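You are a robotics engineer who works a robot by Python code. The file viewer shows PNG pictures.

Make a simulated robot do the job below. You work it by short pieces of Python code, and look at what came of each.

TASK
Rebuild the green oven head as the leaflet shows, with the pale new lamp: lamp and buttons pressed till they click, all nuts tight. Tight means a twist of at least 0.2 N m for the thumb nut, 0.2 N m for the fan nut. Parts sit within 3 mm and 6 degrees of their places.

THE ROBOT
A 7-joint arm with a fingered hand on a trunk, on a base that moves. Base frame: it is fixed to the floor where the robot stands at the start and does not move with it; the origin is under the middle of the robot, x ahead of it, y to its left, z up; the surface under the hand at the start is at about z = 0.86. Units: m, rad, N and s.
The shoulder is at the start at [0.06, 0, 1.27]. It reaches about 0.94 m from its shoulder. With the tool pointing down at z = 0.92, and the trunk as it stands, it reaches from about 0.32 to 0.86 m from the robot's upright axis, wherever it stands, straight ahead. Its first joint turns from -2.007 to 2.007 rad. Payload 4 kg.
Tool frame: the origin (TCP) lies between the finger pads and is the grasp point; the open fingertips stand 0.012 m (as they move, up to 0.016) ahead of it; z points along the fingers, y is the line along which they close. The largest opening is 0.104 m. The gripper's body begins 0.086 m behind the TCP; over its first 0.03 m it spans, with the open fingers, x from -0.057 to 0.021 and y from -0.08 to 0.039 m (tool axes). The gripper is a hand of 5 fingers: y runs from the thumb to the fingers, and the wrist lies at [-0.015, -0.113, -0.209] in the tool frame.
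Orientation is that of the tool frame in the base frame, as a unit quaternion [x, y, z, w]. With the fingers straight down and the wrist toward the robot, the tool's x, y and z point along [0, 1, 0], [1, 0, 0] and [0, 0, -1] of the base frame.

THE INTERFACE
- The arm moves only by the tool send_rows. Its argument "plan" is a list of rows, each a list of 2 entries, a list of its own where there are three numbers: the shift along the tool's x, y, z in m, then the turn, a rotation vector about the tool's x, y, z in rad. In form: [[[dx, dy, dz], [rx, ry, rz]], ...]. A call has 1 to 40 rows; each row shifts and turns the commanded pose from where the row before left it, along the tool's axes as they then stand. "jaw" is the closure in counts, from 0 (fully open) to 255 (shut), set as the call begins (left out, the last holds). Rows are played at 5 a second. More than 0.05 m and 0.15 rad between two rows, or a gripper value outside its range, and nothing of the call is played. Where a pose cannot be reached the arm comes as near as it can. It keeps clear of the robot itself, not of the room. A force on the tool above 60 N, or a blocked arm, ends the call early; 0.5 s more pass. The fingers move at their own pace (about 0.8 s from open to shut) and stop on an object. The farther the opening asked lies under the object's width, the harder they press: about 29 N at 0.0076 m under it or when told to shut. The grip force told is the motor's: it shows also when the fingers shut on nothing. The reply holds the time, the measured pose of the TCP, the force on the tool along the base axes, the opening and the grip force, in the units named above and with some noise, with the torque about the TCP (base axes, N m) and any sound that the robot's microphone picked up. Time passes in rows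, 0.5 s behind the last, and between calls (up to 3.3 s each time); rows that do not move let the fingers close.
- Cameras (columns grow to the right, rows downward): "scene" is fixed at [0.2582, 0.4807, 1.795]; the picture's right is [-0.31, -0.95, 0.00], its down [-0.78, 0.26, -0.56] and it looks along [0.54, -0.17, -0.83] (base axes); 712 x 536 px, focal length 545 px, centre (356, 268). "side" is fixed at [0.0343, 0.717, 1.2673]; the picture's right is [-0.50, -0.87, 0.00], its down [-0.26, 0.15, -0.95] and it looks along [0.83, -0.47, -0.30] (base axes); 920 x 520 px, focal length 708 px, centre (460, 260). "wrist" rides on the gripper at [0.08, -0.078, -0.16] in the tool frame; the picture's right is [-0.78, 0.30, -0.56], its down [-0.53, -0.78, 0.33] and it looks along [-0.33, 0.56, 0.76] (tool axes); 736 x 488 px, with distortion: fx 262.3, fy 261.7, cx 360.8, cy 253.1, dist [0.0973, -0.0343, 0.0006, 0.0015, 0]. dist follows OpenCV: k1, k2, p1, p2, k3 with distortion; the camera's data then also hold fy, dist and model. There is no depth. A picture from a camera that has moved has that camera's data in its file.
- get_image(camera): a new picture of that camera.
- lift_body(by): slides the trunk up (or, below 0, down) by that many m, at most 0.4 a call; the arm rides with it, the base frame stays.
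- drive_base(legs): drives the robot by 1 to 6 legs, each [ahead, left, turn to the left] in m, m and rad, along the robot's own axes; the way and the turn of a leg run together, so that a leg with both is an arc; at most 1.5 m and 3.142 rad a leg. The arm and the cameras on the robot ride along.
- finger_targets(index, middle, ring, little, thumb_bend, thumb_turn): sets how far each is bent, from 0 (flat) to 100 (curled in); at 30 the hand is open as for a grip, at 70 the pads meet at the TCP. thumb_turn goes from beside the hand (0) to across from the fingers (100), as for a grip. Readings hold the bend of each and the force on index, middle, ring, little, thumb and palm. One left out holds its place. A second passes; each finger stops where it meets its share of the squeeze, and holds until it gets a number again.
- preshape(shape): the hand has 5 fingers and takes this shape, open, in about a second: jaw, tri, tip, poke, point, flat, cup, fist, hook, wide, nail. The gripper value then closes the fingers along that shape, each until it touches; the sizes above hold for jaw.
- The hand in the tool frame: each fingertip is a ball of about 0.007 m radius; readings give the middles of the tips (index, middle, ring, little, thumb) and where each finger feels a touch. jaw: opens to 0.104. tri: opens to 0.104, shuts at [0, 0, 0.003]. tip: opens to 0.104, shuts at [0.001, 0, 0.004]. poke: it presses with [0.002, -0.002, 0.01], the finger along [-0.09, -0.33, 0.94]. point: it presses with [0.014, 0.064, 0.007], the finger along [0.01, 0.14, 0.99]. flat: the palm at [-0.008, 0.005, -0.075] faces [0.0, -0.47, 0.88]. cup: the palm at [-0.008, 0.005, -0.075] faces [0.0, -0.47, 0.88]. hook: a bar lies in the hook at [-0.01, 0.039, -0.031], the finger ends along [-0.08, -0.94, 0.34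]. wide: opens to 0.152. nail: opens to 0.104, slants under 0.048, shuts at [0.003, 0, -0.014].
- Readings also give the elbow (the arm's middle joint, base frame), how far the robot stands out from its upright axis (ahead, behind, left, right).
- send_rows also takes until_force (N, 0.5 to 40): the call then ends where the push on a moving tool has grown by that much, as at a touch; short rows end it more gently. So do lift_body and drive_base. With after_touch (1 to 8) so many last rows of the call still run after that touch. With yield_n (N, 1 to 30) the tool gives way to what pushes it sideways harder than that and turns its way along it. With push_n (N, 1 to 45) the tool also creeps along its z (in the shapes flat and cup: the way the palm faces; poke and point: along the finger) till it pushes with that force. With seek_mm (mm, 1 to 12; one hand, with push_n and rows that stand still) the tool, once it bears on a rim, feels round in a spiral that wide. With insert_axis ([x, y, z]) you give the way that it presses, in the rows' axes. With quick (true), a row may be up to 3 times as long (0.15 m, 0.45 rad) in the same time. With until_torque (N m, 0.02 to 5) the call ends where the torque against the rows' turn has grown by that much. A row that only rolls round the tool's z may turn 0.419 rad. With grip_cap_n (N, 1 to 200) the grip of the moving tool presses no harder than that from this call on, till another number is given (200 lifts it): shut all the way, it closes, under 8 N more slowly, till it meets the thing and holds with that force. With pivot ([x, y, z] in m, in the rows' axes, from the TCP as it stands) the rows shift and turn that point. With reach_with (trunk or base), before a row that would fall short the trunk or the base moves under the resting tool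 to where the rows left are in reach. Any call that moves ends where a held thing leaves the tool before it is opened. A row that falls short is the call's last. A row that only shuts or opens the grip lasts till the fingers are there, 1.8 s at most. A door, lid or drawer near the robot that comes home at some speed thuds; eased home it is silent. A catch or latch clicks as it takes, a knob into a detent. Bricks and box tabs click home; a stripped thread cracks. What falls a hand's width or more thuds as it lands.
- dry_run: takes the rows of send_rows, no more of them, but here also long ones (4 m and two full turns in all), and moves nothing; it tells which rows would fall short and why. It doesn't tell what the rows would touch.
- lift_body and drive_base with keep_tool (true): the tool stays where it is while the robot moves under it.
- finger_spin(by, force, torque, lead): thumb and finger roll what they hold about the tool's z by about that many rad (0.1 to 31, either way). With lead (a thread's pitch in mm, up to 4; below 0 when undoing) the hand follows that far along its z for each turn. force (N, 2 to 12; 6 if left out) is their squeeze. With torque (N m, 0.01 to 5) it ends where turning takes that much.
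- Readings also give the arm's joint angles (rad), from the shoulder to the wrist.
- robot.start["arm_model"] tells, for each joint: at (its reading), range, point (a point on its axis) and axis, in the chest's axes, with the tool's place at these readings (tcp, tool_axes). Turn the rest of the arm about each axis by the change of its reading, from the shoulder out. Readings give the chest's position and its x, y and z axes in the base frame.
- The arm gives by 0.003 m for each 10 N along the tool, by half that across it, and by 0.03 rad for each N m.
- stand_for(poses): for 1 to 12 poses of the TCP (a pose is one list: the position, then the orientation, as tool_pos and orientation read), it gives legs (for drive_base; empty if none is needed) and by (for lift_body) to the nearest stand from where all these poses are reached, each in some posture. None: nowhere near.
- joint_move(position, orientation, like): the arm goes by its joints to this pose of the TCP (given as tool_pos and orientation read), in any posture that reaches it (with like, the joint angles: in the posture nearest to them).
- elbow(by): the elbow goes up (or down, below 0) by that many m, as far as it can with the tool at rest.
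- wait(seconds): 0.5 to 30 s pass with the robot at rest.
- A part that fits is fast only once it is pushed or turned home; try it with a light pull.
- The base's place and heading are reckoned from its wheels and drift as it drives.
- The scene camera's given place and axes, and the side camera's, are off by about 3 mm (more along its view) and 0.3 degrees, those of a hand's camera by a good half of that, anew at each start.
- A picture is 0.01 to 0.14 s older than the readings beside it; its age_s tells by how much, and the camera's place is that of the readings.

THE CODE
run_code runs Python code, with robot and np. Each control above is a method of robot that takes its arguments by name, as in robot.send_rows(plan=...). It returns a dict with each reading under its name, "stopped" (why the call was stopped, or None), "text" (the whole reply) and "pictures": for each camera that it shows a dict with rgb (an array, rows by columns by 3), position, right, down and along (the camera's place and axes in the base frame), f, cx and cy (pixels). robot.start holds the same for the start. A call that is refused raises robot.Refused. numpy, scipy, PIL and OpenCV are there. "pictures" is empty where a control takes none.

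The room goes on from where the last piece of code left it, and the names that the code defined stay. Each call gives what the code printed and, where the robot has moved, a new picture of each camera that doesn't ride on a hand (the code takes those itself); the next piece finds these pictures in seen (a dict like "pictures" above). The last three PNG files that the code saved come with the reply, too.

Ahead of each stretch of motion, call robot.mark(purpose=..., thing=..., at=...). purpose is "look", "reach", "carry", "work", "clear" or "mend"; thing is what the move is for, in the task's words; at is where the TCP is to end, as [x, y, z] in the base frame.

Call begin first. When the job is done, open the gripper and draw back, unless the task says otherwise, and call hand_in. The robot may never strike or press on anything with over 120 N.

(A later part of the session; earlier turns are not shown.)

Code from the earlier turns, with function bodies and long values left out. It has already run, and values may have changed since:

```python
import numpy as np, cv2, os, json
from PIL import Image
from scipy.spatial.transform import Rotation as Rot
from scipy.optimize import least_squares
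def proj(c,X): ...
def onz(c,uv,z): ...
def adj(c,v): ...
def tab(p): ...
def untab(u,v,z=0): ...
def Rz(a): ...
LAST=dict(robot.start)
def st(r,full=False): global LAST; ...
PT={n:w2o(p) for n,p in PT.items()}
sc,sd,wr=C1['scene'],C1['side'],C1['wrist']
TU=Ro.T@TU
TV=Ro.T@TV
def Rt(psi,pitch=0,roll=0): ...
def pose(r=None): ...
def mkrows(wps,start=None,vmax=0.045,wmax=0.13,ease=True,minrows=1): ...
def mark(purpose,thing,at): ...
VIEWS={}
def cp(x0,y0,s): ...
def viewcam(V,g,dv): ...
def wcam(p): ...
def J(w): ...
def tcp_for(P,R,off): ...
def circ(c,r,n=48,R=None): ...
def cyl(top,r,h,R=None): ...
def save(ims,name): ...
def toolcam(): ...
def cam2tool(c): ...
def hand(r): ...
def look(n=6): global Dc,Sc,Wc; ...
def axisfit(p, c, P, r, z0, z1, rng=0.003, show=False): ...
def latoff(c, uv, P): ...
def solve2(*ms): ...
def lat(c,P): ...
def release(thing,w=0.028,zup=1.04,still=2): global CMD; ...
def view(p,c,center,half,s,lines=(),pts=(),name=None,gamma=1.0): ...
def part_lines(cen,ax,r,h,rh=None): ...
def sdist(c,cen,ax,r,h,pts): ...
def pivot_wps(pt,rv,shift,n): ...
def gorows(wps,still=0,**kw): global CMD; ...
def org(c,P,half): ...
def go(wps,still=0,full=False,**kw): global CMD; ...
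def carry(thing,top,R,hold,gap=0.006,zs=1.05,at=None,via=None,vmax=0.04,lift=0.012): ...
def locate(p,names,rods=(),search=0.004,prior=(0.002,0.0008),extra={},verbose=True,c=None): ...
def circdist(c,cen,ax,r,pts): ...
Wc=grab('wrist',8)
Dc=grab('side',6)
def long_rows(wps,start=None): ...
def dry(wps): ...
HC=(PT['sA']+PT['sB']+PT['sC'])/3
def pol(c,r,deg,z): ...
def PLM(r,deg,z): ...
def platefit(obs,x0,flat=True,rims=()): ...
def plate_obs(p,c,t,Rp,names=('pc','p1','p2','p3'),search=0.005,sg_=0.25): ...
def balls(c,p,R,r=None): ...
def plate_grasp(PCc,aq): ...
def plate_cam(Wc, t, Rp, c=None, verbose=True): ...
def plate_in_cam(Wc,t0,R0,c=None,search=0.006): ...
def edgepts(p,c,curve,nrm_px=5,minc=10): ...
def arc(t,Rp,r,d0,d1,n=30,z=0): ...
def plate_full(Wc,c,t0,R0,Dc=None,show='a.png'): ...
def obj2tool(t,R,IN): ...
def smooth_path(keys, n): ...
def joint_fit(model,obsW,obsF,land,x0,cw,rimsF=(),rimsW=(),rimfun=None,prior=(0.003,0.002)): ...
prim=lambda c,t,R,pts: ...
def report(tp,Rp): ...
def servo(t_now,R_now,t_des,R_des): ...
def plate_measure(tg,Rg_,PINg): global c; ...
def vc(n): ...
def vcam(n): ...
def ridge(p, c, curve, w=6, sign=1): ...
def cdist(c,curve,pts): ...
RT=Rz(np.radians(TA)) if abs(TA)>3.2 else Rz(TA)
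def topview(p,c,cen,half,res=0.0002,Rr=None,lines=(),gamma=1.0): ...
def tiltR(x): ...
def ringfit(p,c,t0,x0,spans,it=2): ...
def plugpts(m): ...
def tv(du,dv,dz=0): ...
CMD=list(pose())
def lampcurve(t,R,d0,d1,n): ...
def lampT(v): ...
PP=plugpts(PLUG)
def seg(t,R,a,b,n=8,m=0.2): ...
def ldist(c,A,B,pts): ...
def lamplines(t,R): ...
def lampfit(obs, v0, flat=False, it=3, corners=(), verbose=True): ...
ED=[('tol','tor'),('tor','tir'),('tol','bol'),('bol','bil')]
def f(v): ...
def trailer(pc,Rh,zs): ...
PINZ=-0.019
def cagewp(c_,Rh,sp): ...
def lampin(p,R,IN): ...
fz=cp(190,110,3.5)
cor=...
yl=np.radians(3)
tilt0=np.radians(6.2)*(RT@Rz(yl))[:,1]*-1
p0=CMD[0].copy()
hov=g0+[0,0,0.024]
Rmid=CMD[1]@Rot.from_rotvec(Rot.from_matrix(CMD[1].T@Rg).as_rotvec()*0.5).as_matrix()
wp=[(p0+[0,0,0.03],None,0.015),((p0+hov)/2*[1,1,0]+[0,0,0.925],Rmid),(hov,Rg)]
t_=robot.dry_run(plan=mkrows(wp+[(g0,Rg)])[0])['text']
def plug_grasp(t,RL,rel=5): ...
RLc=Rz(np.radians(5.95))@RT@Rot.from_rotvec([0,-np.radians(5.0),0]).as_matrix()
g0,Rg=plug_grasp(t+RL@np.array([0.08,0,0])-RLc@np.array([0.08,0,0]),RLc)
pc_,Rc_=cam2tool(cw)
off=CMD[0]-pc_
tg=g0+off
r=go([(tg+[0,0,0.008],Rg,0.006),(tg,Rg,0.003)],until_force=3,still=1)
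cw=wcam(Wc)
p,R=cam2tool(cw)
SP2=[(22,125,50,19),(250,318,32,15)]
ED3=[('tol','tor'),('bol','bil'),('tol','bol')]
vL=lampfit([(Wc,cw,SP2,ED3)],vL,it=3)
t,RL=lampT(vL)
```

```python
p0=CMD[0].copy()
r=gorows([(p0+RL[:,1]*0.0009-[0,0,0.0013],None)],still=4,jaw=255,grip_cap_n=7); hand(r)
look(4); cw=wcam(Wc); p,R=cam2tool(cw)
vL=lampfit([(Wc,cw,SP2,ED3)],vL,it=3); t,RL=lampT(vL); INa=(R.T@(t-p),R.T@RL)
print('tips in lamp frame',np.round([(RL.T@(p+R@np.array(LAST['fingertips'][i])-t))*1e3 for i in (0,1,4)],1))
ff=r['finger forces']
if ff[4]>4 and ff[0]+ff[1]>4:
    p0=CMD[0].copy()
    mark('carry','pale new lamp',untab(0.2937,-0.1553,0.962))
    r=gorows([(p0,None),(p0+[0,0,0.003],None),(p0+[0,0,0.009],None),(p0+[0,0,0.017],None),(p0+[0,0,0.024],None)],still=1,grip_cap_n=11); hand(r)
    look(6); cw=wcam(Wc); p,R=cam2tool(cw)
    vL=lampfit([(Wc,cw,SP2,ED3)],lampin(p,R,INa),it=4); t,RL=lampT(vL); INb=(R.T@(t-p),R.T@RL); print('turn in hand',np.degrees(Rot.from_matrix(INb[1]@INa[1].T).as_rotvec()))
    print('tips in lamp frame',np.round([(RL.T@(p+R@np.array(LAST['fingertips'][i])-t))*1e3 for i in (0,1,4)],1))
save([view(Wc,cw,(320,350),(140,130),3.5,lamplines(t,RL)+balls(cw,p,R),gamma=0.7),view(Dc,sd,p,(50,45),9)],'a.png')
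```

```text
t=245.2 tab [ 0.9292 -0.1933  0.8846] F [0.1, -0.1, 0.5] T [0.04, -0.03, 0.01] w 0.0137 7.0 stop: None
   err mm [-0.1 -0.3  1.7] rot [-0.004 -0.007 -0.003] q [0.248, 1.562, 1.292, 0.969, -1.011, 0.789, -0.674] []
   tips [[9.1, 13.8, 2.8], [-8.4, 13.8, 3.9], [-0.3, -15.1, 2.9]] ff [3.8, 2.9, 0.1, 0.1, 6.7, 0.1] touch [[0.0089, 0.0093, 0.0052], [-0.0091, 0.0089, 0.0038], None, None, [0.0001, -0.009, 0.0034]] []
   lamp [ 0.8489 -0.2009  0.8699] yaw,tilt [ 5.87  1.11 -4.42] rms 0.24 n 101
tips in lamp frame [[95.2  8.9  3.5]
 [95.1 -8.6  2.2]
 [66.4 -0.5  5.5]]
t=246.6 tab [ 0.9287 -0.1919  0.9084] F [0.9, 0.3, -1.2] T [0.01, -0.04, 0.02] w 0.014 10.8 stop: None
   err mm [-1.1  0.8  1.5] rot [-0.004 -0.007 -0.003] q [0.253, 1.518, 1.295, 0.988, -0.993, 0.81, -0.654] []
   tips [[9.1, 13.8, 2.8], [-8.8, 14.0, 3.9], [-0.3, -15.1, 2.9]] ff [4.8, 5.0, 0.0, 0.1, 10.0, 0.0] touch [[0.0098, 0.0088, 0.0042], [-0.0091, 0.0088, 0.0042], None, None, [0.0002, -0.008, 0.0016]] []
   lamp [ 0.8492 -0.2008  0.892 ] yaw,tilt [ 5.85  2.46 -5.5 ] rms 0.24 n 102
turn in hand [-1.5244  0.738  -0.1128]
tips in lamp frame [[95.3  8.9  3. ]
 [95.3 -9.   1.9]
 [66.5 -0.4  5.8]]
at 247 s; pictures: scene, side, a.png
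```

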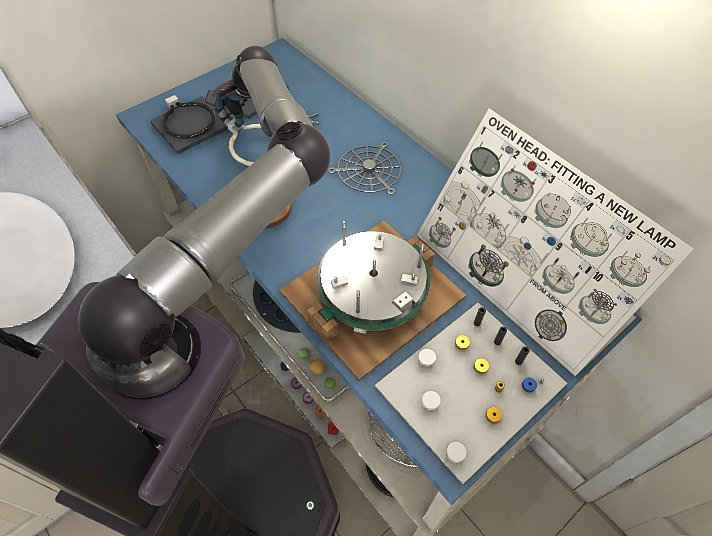

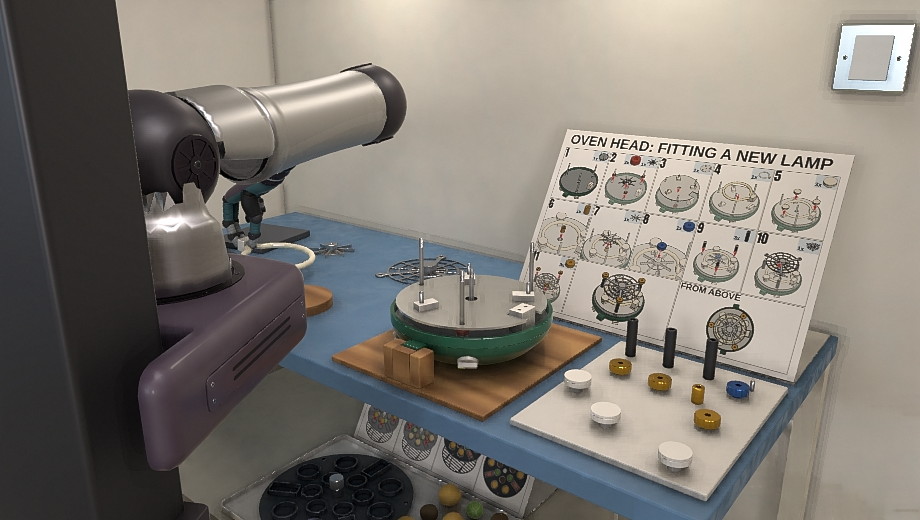

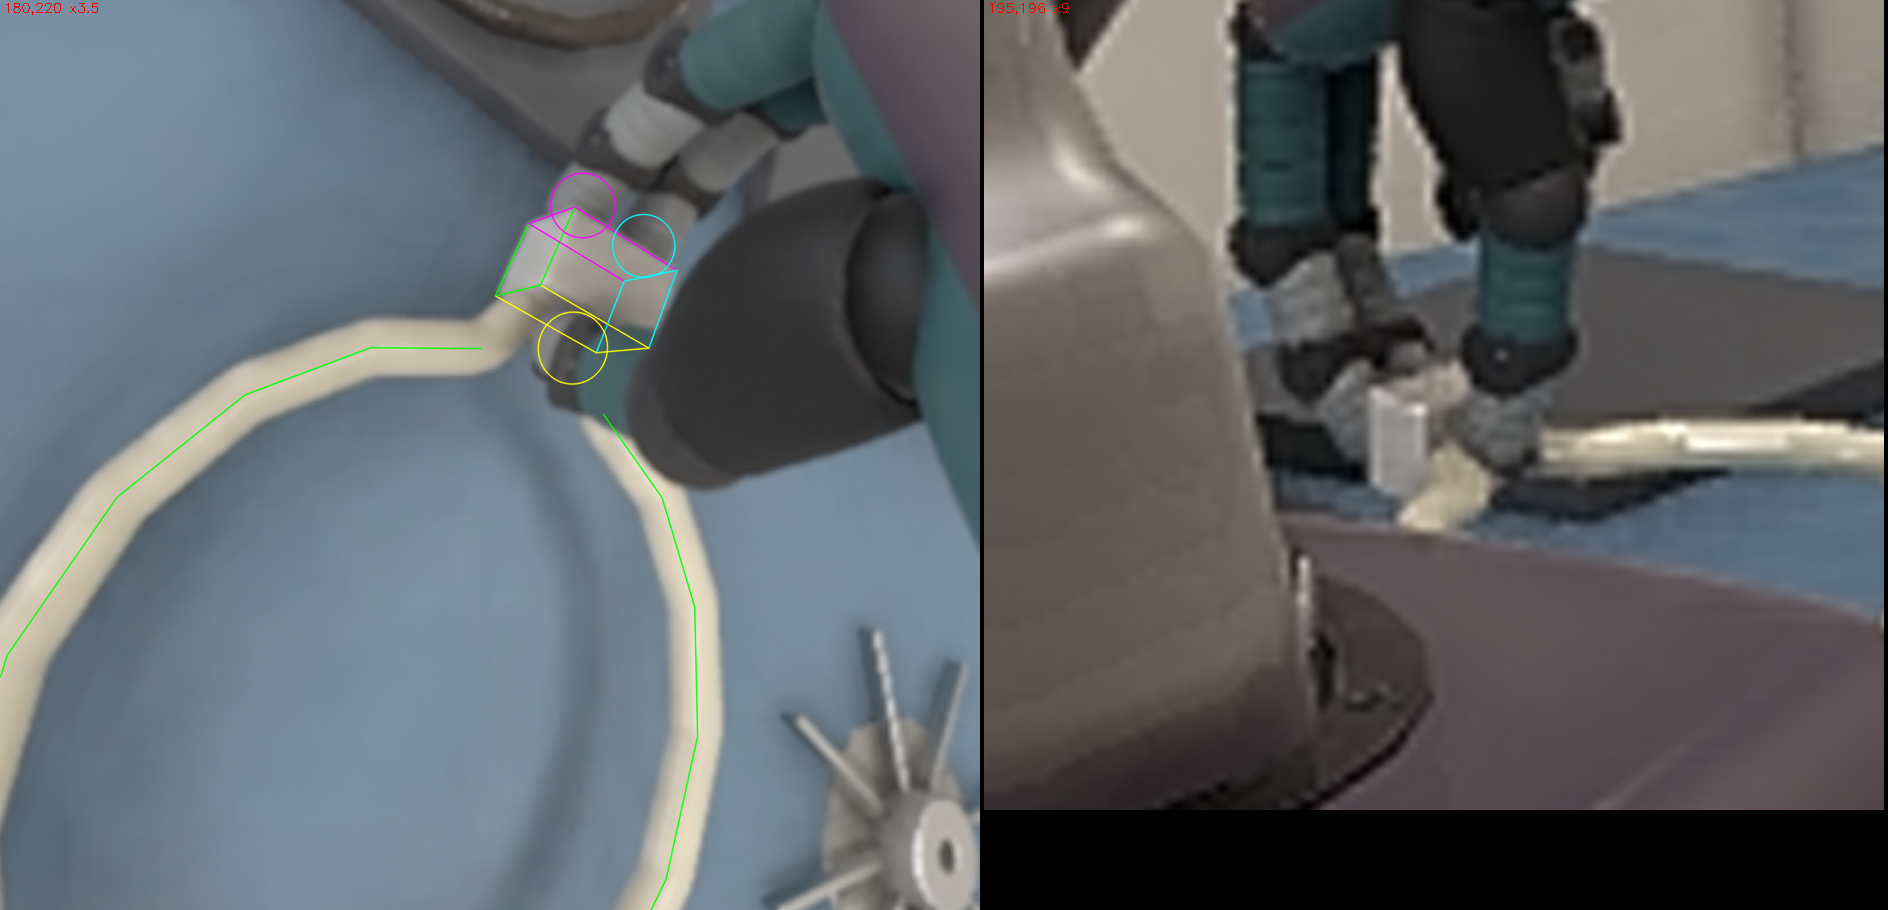

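```python
INL=INb
r=st(robot.lift_body(by=0.10)); hand(r); CMD=[CMD[0]+[0,0,0.10],CMD[1]]; print(np.round((pose()[0]-CMD[0])*1e3,1),r['joint angles'],r['elbow'])
HM=(PT['h1']+PT['h2'])/2; PINM=np.array([0.0812,0,PINZ])
def lampgoal(gap,yaw=-180.0):
    Rl=Rz(np.radians(yaw))@RT; return HM+[0,0,gap]-Rl@PINM,Rl
tH,RH=lampgoal(0.012); print(tab(tH))
v0=lampin(CMD[0],CMD[1],INL); t0=tab(v0[:3])
keys=[(0,np.r_[t0,np.degrees(v0[3]),1]),(6,np.r_[0.79,-0.18,1.035,-32,0.5]),(15,np.r_[0.61,-0.135,1.05,-100,0]),(24,np.r_[0.42,-0.148,1.045,-166,0]),(28,np.r_[tab(tH)[:2],1.03,-180,0]),(33,np.r_[tab(tH),-180,0])]
tl0=Rz(-v0[3])@np.r_[v0[4:],0]
wp=[]
for k in smooth_path(keys,35):
    Rl=Rz(np.radians(k[3]))@Rot.from_rotvec(tl0*k[4]).as_matrix()@RT; wp.append(obj2tool(untab(*k[:3]),Rl,INL))
rows=long_rows(wp); print(max(np.linalg.norm(a) for a,b in rows),max(np.linalg.norm(b) for a,b in rows))
t_=robot.dry_run(plan=rows)['text']; print(t_[:300])
```

```text
t=248.5 tab [ 0.9293 -0.1935  1.0079] F [-0.1, -0.4, -0.4] T [0.03, -0.05, -0.02] w 0.014 11.2 stop: None
   tips [[9.1, 13.8, 2.8], [-8.8, 14.0, 3.9], [-0.3, -15.1, 2.9]] ff [4.9, 5.1, 0.1, 0.0, 10.0, 0.0] touch [[0.0092, 0.0091, 0.0041], [-0.0095, 0.0089, 0.0039], None, None, [0.0001, -0.0087, 0.0018]] []
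[-0.  -0.4  1. ] [0.255, 1.527, 1.309, 0.984, -1.011, 0.815, -0.651] [0.8836, 0.3712, 1.2869]
[ 0.3749 -0.1553  0.9742]
0.03187068518944086 0.1395864321388065
every row is in reach
fingertips at the last pose, as now bent (base frame): [[0.712, 0.225, 0.975], [0.705, 0.241, 0.975], [0.71, 0.261, 1.046], [0.705, 0.272, 1.051], [0.735, 0.244, 0.979]]
at 249 s; pictures: scene, side
```

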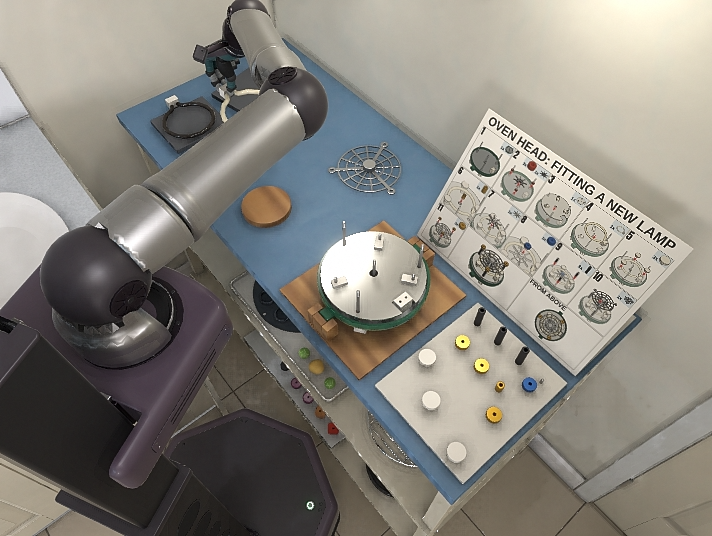

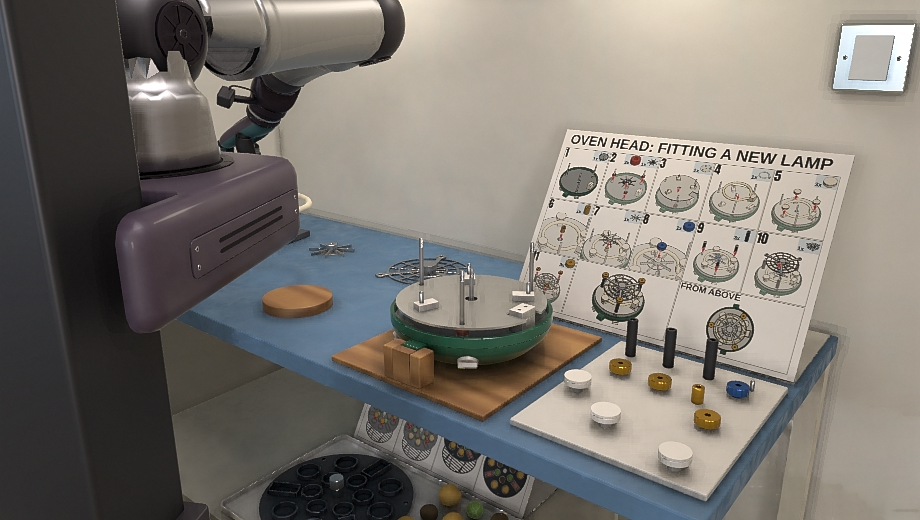

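```python
keys=[(0,np.r_[t0,np.degrees(v0[3]),1]),(6,np.r_[0.79,-0.18,1.035,-32,0.5]),(15,np.r_[0.61,-0.135,1.05,-100,0]),(24,np.r_[0.42,-0.148,1.045,-166,0]),(28,np.r_[tab(tH)[:2],1.028,-180,0]),(30,np.r_[tab(tH)[:2],1.012,-180,0])]
wp=[]
for k in smooth_path(keys,32):
    Rl=Rz(np.radians(k[3]))@Rot.from_rotvec(tl0*k[4]).as_matrix()@RT; wp.append(obj2tool(untab(*k[:3]),Rl,INL))
t_=robot.dry_run(plan=long_rows(wp))['text']; print(t_[:30])
mark('carry','pale new lamp',obj2tool(*lampgoal(-0.008),INL)[0])
r=gorows(wp,still=1); hand(r)
look(6); cw=wcam(Wc); p,R=cam2tool(cw)
v=lampin(p,R,INL); t,RL=lampT(v)
Image.fromarray(view(Wc,cw,(320,330),(170,150),3.5,lamplines(t,RL),gamma=0.8)).save('a.png')
save([view(Dc,sd,HC*[1,1,0]+[0,0,0.985],(100,70),5,lamplines(t,RL)),view(Sc,sc,HC*[1,1,0]+[0,0,0.985],(70,60),5)],'b.png')
```

```text
every row is in reach
fingerti
t=256.0 tab [ 0.2913 -0.1531  1.0174] F [0.8, -0.1, -0.3] T [-0.04, 0.03, -0.05] w 0.0139 11.1 stop: None
   err mm [-2.4  1.2 -1.8] rot [ 0.001 -0.001  0.005] q [0.661, 0.668, 0.113, 1.974, -1.012, 0.744, 2.347] []
   tips [[9.1, 13.8, 2.8], [-8.8, 14.0, 3.9], [-0.5, -13.7, 3.2]] ff [4.9, 4.9, 0.0, 0.0, 9.9, 0.0] touch [[0.009, 0.0092, 0.0044], [-0.0094, 0.0098, 0.0038], None, None, [0.0, -0.0096, 0.0018]] []
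at 256 s; pictures: scene, side, a.png, b.png
```

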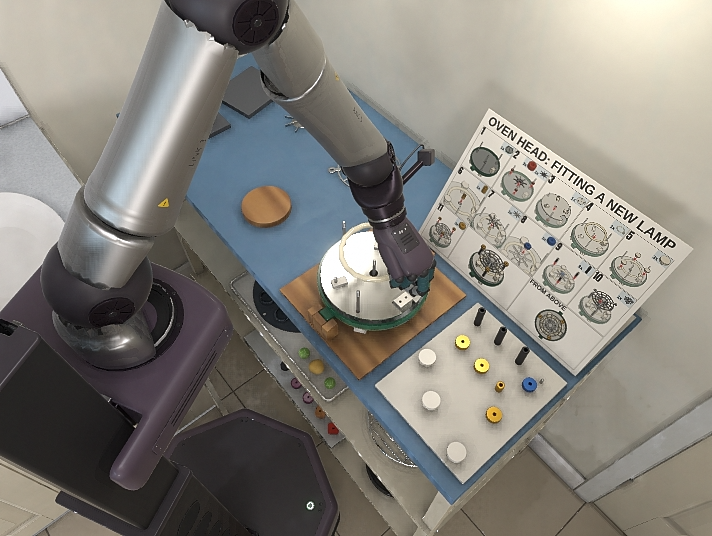

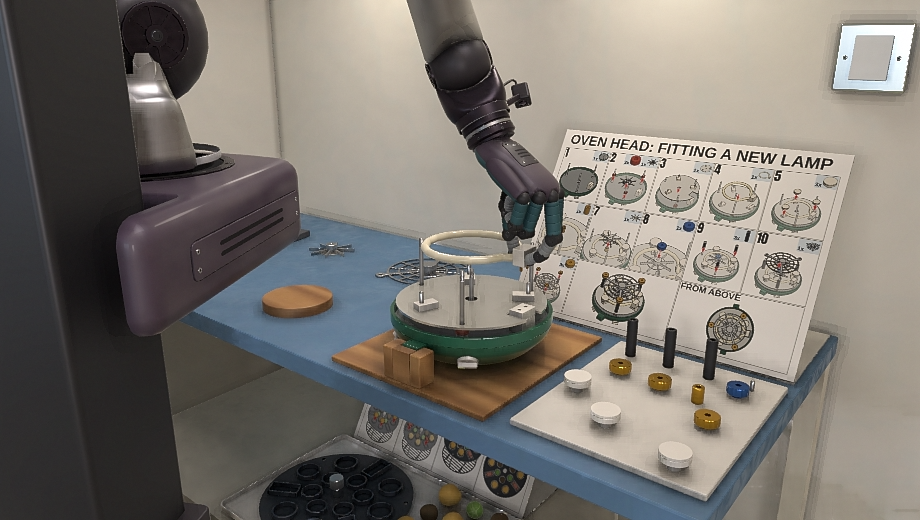

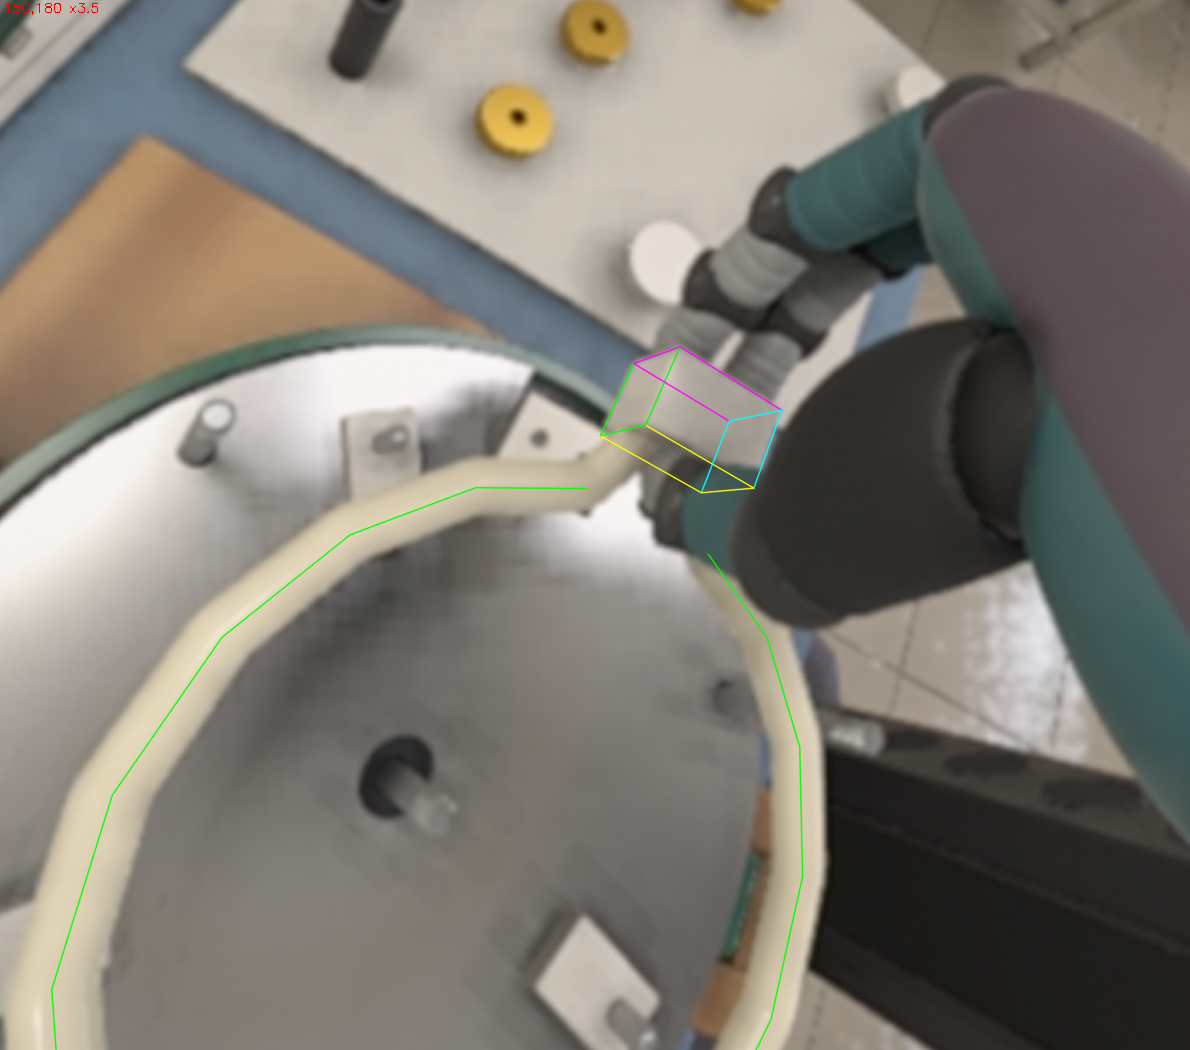

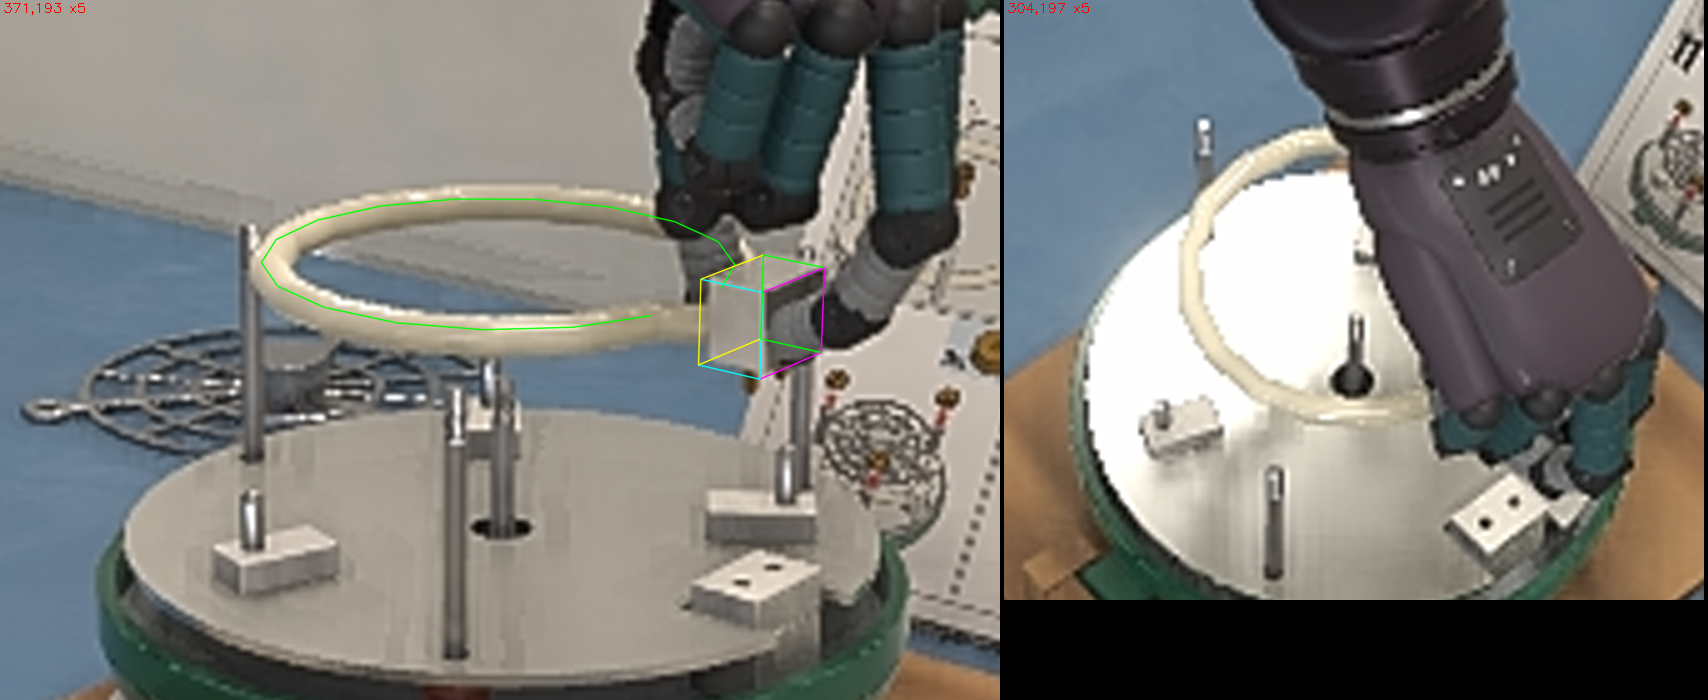

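```python
cl,o=locate(Wc,['h2','nut1','nut2','sB','sleeve','tube1','tube2'],rods=[('sB',0.945,0.985),('shaft',0.945,0.962)])
pl,Rl_=cam2tool(cl); print('loc tool - cmd',np.round((pl-CMD[0])*1e3,1),np.round(Rot.from_matrix(Rl_@CMD[1].T).as_rotvec(),4))
g,Rg=obj2tool(*lampgoal(0.005),INL); e=(pl-CMD[0])*[0.8,0.8,0.5]
g=g-e
r=go([(g+[0,0,0.012],Rg,0.012),(g,Rg,0.004)],still=1,until_force=3); hand(r)
look(8); cw=wcam(Wc)
cl,o=locate(Wc,['nut1','nut2','sB','sleeve','tube1','tube2'],rods=[('sB',0.945,0.985),('shaft',0.945,0.962)])
p,R=cam2tool(cl); t,RL=lampT(lampin(p,R,INL))
pinl=lambda t,RL:[c_ for s_ in(-0.007,0.007) for c_ in cyl(t+RL@np.array([0.0812,s_,-0.0104]),0.0018,0.0086,RL)[1:]]
Image.fromarray(view(Wc,cl,(320,330),(170,150),3.5,lamplines(t,RL),gamma=0.8)).save('a.png')
save([view(Dc,sd,HM+[0,0,0.012],(26,26),17,[circ(PT['h1'],0.002),circ(PT['h2'],0.002)]+pinl(t,RL)),view(Sc,sc,HM+[0,0,0.01],(22,22),20,[circ(PT['h1'],0.002),circ(PT['h2'],0.002)]+pinl(t,RL))],'b.png')
print('pin mid - hole mid (table)',(tab(t+RL@PINM)-tab(HM))*1e3)
```

```text
cam corr [ 0.002  -0.0018  0.0016 -0.0001  0.0006 -0.0015] {'h2': [-0.1, -0.4], 'nut1': [-0.3, -0.5], 'nut2': [-0.3, -0.6], 'sB': [8.3, 1.4], 'sleeve': [-0.3, -0.8], 'tube1': [1.1, 1.3], 'tube2': [1.5, 0.9]} [('sB', np.float64(0.59), np.float64(3.05)), ('shaft', np.float64(-0.15), np.float64(3.1))]
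loc tool - cmd [-2.   2.1 -2. ] [-0.0009  0.0007  0.0037]
t=258.4 tab [ 0.2931 -0.1563  0.9749] F [-0.7, -0.1, -1.2] T [-0.03, 0.03, -0.01] w 0.0139 10.3 stop: None
   rows 7 err mm [-1.2  0.6 -0.5] rot [0.002 0.001 0.004] q [0.611, 0.787, 0.058, 1.946, -1.077, 0.675, 2.45] []
   tips [[9.1, 13.8, 2.8], [-8.8, 14.0, 3.9], [-0.5, -13.7, 3.2]] ff [4.9, 4.9, 0.1, 0.0, 9.9, 0.1] touch [[0.0097, 0.0083, 0.0036], [-0.0093, 0.009, 0.0039], None, None, [0.0003, -0.0096, 0.0018]] []
   cam corr [-0.0011 -0.0009  0.0032  0.0001 -0.     -0.0003] {'nut1': [-0.4, -0.6], 'nut2': [-0.3, -0.7], 'sB': [0.2, -0.3], 'sleeve': [-0.5, -1.3], 'tube1': [1.4, 1.5], 'tube2': [1.4, 0.8]} [('sB', np.float64(0.06), np.float64(2.85)), ('shaft', np.float64(-0.59), np.float64(3.05))]
pin mid - hole mid (table) [ 0.2786 -0.2259  4.309 ]
at 258 s; pictures: scene, side, a.png, b.png
```

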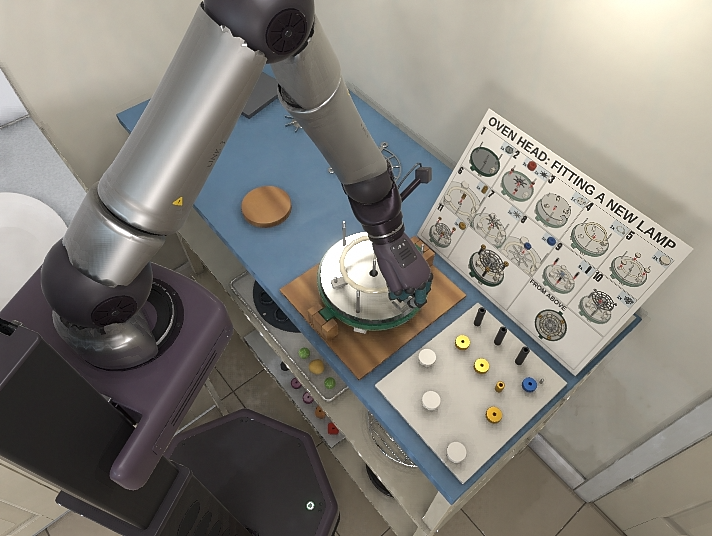

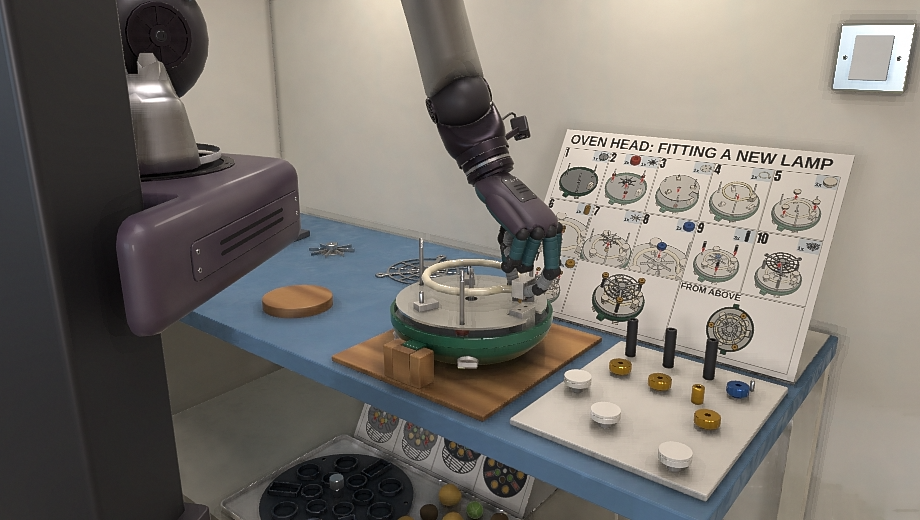

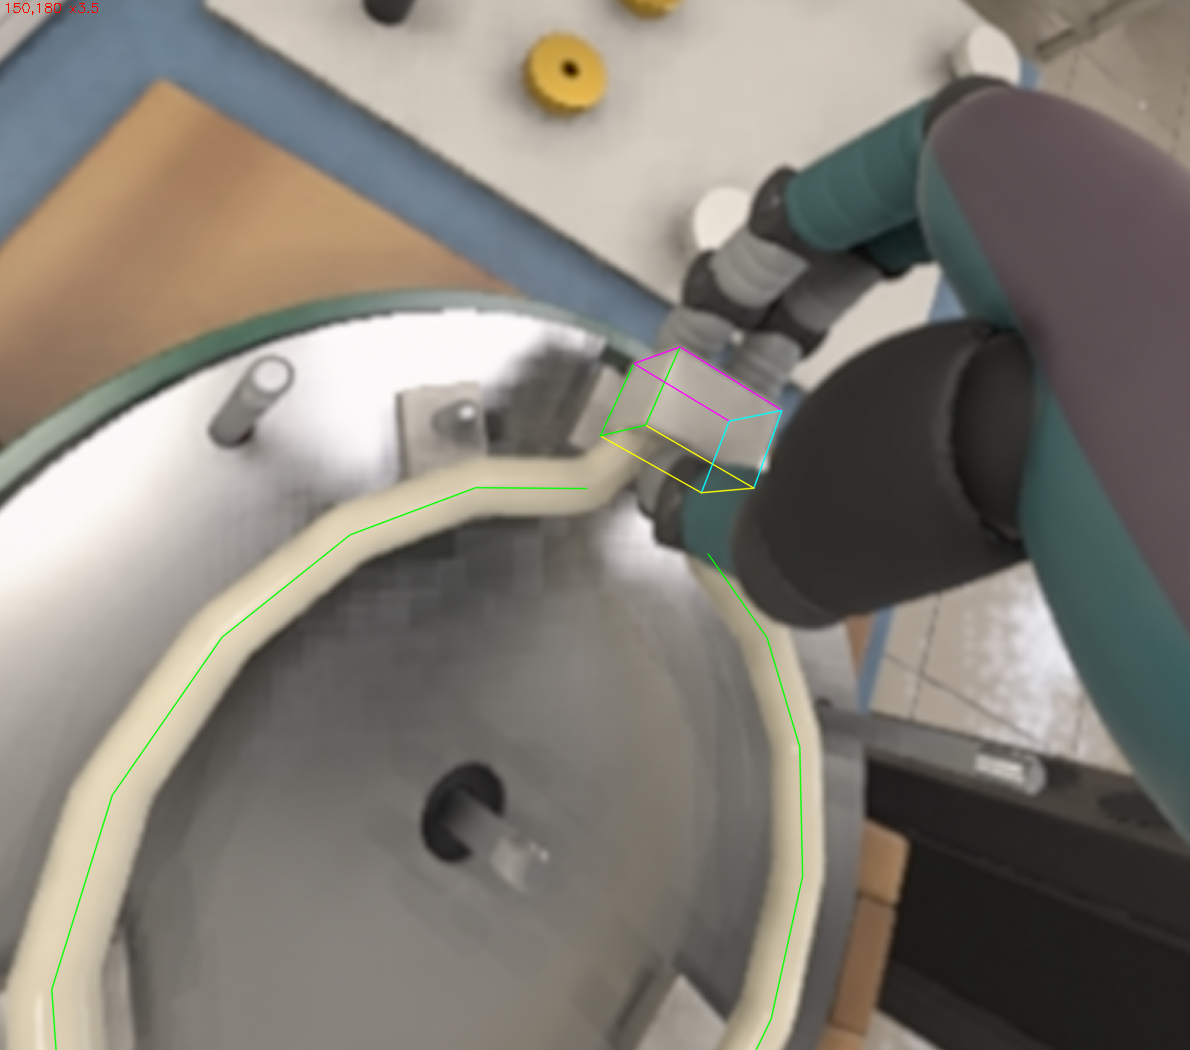

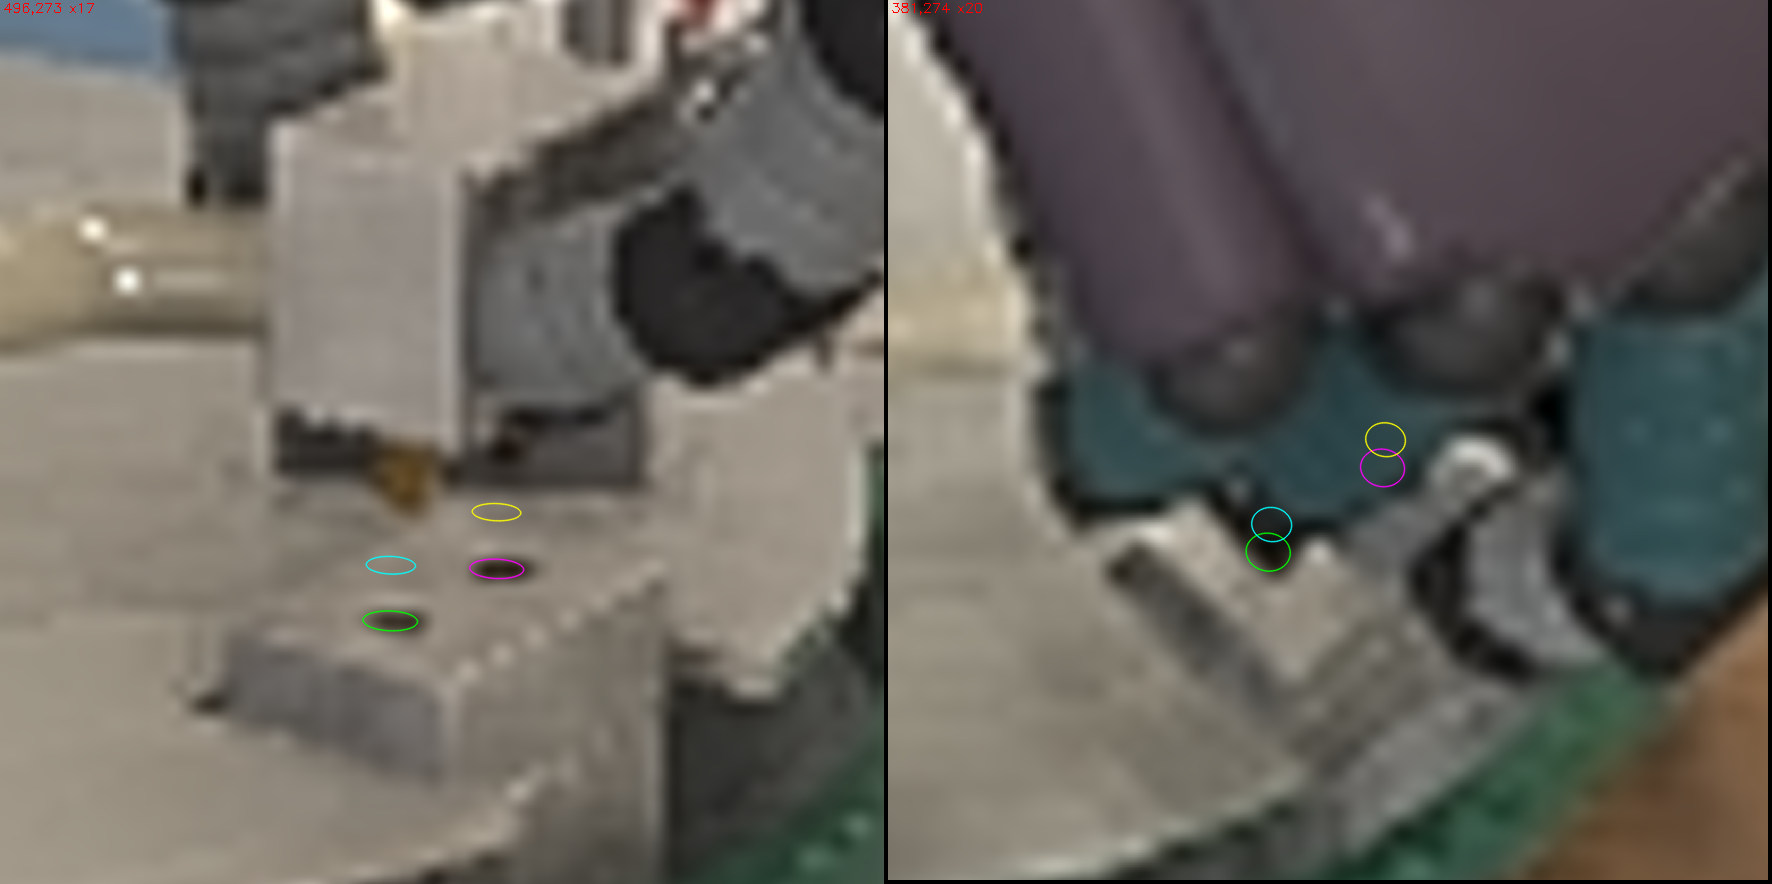

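```python
fd=cp(496,273,17)
for q in [(225,635),(447,680),(665,570)]: print((tab(onz(sd,fd(*q),HM[2]))-tab(HM))*1e3)
for q in [(394,622),(500,570)]: print('hole',(tab(onz(sd,fd(*q),HM[2]))-tab(HM))*1e3)
def sockl(hu=0.011,hv=0.016): return np.array([HM+tv(a*hu,b*hv) for a,b in[(1,1),(1,-1),(-1,-1),(-1,1),(1,1)]])
save([view(Wc,cl,(338,300),(42,38),11,gamma=0.9),view(Wc,cl,(338,300),(42,38),11,[sockl()]+lamplines(t,RL)[1:],gamma=0.9)],'a.png')
ims=[]
for n in ['W6','W7','W8','W9']:
    p_=VIEWS[n]['pic']; c_=vcam(n); uv=proj(c_,HM); print(n,uv,tab(c_['t']))
    if 30<uv[0]<700 and 30<uv[1]<460: ims.append(view(p_,c_,HM,(28,28),8,[sockl(),circ(PT['h1'],0.002),circ(PT['h2'],0.002)]))
save(ims,'b.png')
```

```text
[ 7.9644 16.8683  0.    ]
[-9.6716 14.0523  0.    ]
[ -9.9942 -14.5712   0.    ]
hole [-0.2234  6.9041  0.    ]
hole [-0.4383 -6.8453  0.    ]
W6 [-4518851.1141  3490548.2811] [ 0.1336 -0.1477  1.0606]
W7 [ -1.1814 499.2805] [ 0.253  -0.1633  1.0422]
W8 [369.4668 364.7045] [ 0.4431 -0.251   1.1888]
W9 [547.2634 223.5702] [ 0.6737 -0.0449  1.0594]
at 258 s; pictures: a.png, b.png
```

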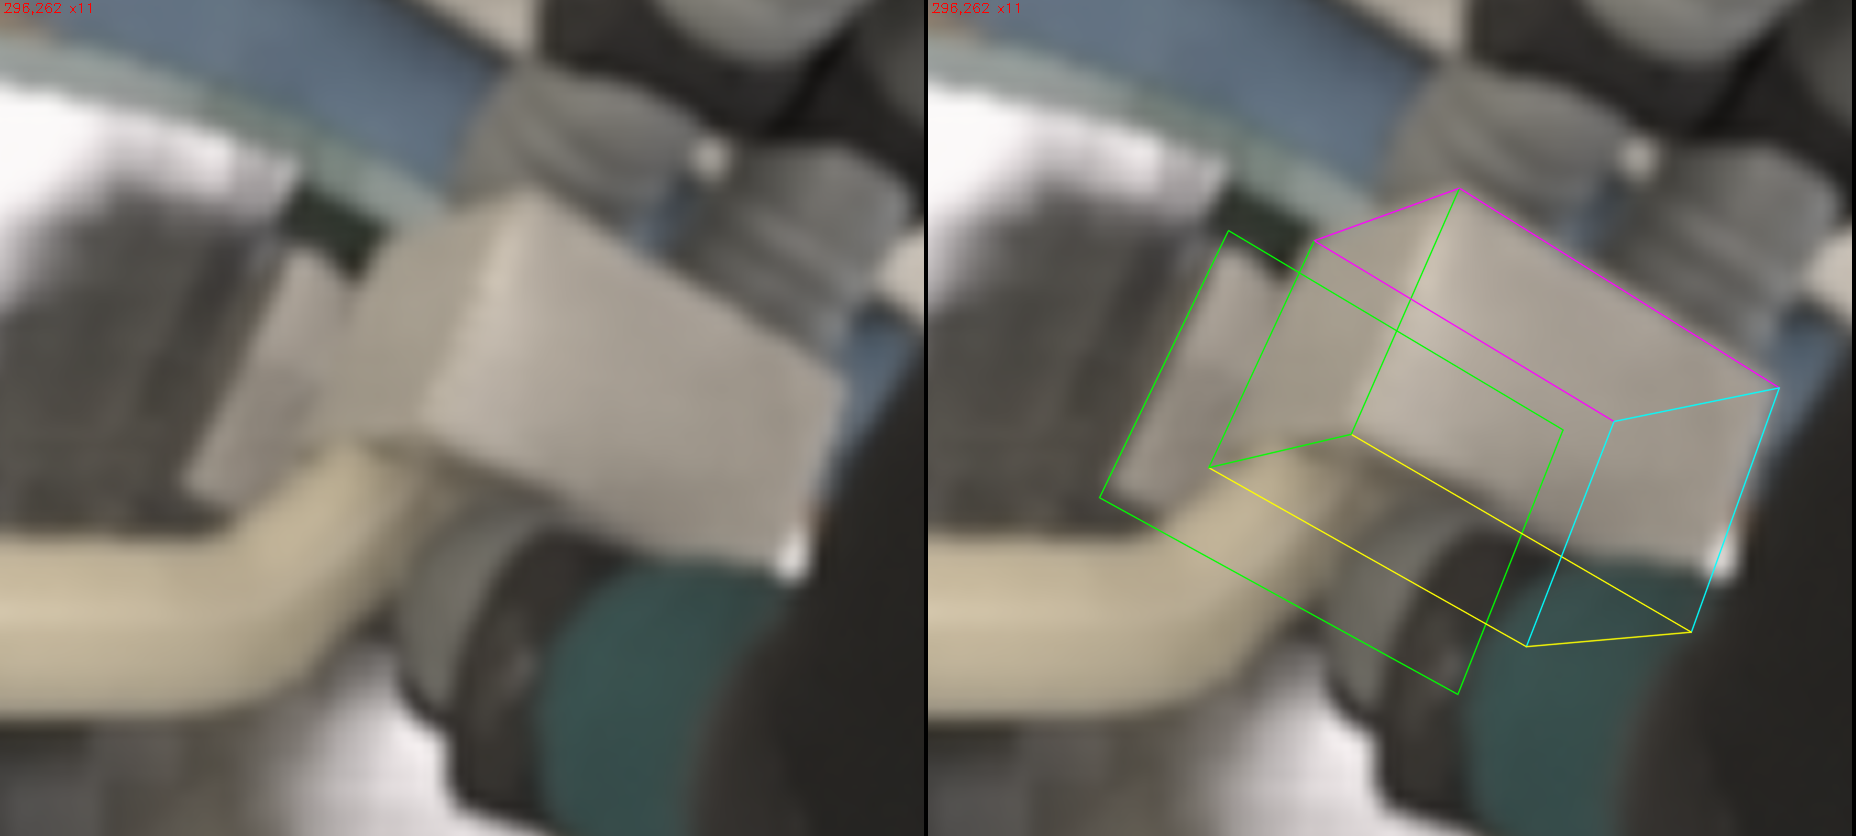

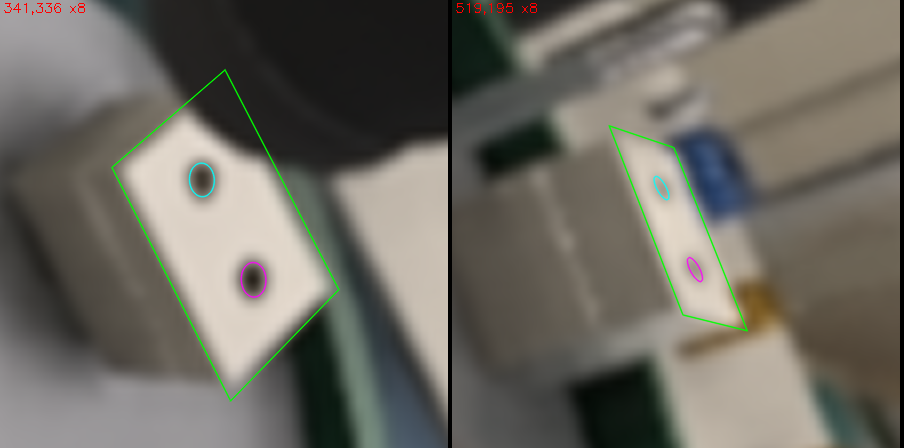

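```python
fw=cp(296,262,11)
PT['so']=HM+tv(-0.010,-0.015); PT['si']=HM+tv(0.010,-0.015)
def lampjoint(cwx,wcor,scor,land,ringw,rings,v0):
    def f(x):
        t,R_=lampT(x[:6]); c=adj(cwx,x[6:])
        o_=[(proj(c,t+R_@PP[n])-uv)/0.4 for n,uv in wcor.items()]+[(proj(sd,t+R_@PP[n])-uv)/0.3 for n,uv in scor.items()]
        o_+=[(proj(c,PT[n])-uv)/s_ for n,(uv,s_) in land.items()]
        cv_=lampcurve(t,R_,14.4,345.6,1000)
        if len(ringw): o_.append(cdist(c,cv_,ringw)/1.5)
        if len(rings): o_.append(cdist(sd,cv_,rings)/1.0)
        o_+=[x[6:9]/0.003,x[9:]/0.002]
        return np.concatenate(o_)
    s=least_squares(f,np.r_[v0,np.zeros(6)],x_scale=[1e-3]*3+[1e-2]*3+[1e-3]*6,loss='soft_l1',f_scale=2)
    n=2*(len(wcor)+len(scor)+len(land)); print('   res',np.round(s.fun[:n],1),'cam',s.x[6:])
    t,R_=lampT(s.x[:6]); print('   pin mid - hole mid',np.round((tab(t+R_@PINM)-tab(HM))*1e3,2),'yaw,tilt',np.round(np.degrees(s.x[3:6]),2))
    return s.x[:6],adj(cwx,s.x[6:])
PP['pr']=np.array([0.0812,-0.007,-0.0188]); PP['pl']=np.array([0.0812,0.007,-0.0188])
wcor=dict(tol=fw(530,188),tor=fw(848,383),til=fw(422,432))
scor=dict(tir=fd(270,128),tor=fd(468,176),bir=fd(272,405),bor=fd(464,449),pr=fd(402,506),pl=fd(506,456))
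land={'so':(fw(298,245),0.4),'si':(fw(181,490),0.4),'sB':o['sB'],'nut1':(o['nut1'][0],0.7),'nut2':(o['nut2'][0],0.7)}
def ridge2(p_,c_,curve,w):
    q=dict(p_); f_=p_['f32']; y=np.clip((f_[...,0]-f_[...,2])*6,0,255); q['f32']=np.dstack([y,y,y]).astype(np.float32); return ridge(q,c_,curve,w)[0].reshape(-1,2)
ringw=np.vstack([ridge2(Wc,cl,lampcurve(t,RL,a,b,n),w) for a,b,n,w in [(25,115,30,18),(255,315,20,14)]])
rings=np.vstack([ridge2(Dc,sd,lampcurve(t+[0,0,0.003],RL,a,b,n),7) for a,b,n in [(100,170,12),(245,325,16)]]); print(len(ringw),len(rings))
vJ,cJ=lampjoint(cw,wcor,scor,land,ringw,np.zeros((0,2)),lampin(p,R,INL))
vJ,cJ=lampjoint(cw,wcor,scor,land,ringw,rings,vJ); t,RL=lampT(vJ)
save([view(Dc,sd,HC*[1,1,0]+[0,0,0.965],(75,40),8,lamplines(t,RL)),view(Wc,cJ,(338,300),(42,38),8,[sockl(0.01,0.015)]+lamplines(t,RL)[1:],gamma=0.9)],'a.png')
```

```text
49 27
   res [-0.  -1.9  0.4 -0.7 -0.3 -0.6 -2.1 -0.7 -0.3 -0.7 -2.8  0.1 -0.1  1.5  1.   0.9  0.9 -0.3 -0.2  1.6 -0.2  0.5  0.5 -0.1 -0.6 -0.  -0.2  0.1] cam [-0.0019 -0.0026 -0.0023  0.     -0.0003  0.0021]
   pin mid - hole mid [ 0.22 -1.96  8.04] yaw,tilt [180.68  -1.19   0.19]
   res [-0.1 -1.8  0.7 -0.7 -0.7 -0.5 -2.  -0.8 -0.3 -1.1 -2.8  0.3 -0.1  1.4  1.   1.2  1.   0.4 -0.2  1.7 -0.3  0.5  0.6  0.  -0.6 -0.  -0.2  0.2] cam [-0.0021 -0.0024 -0.0027  0.     -0.0003  0.0022]
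   pin mid - hole mid [-0.   -1.64  8.01] yaw,tilt [180.63  -0.8    0.74]
at 258 s; pictures: a.png
```

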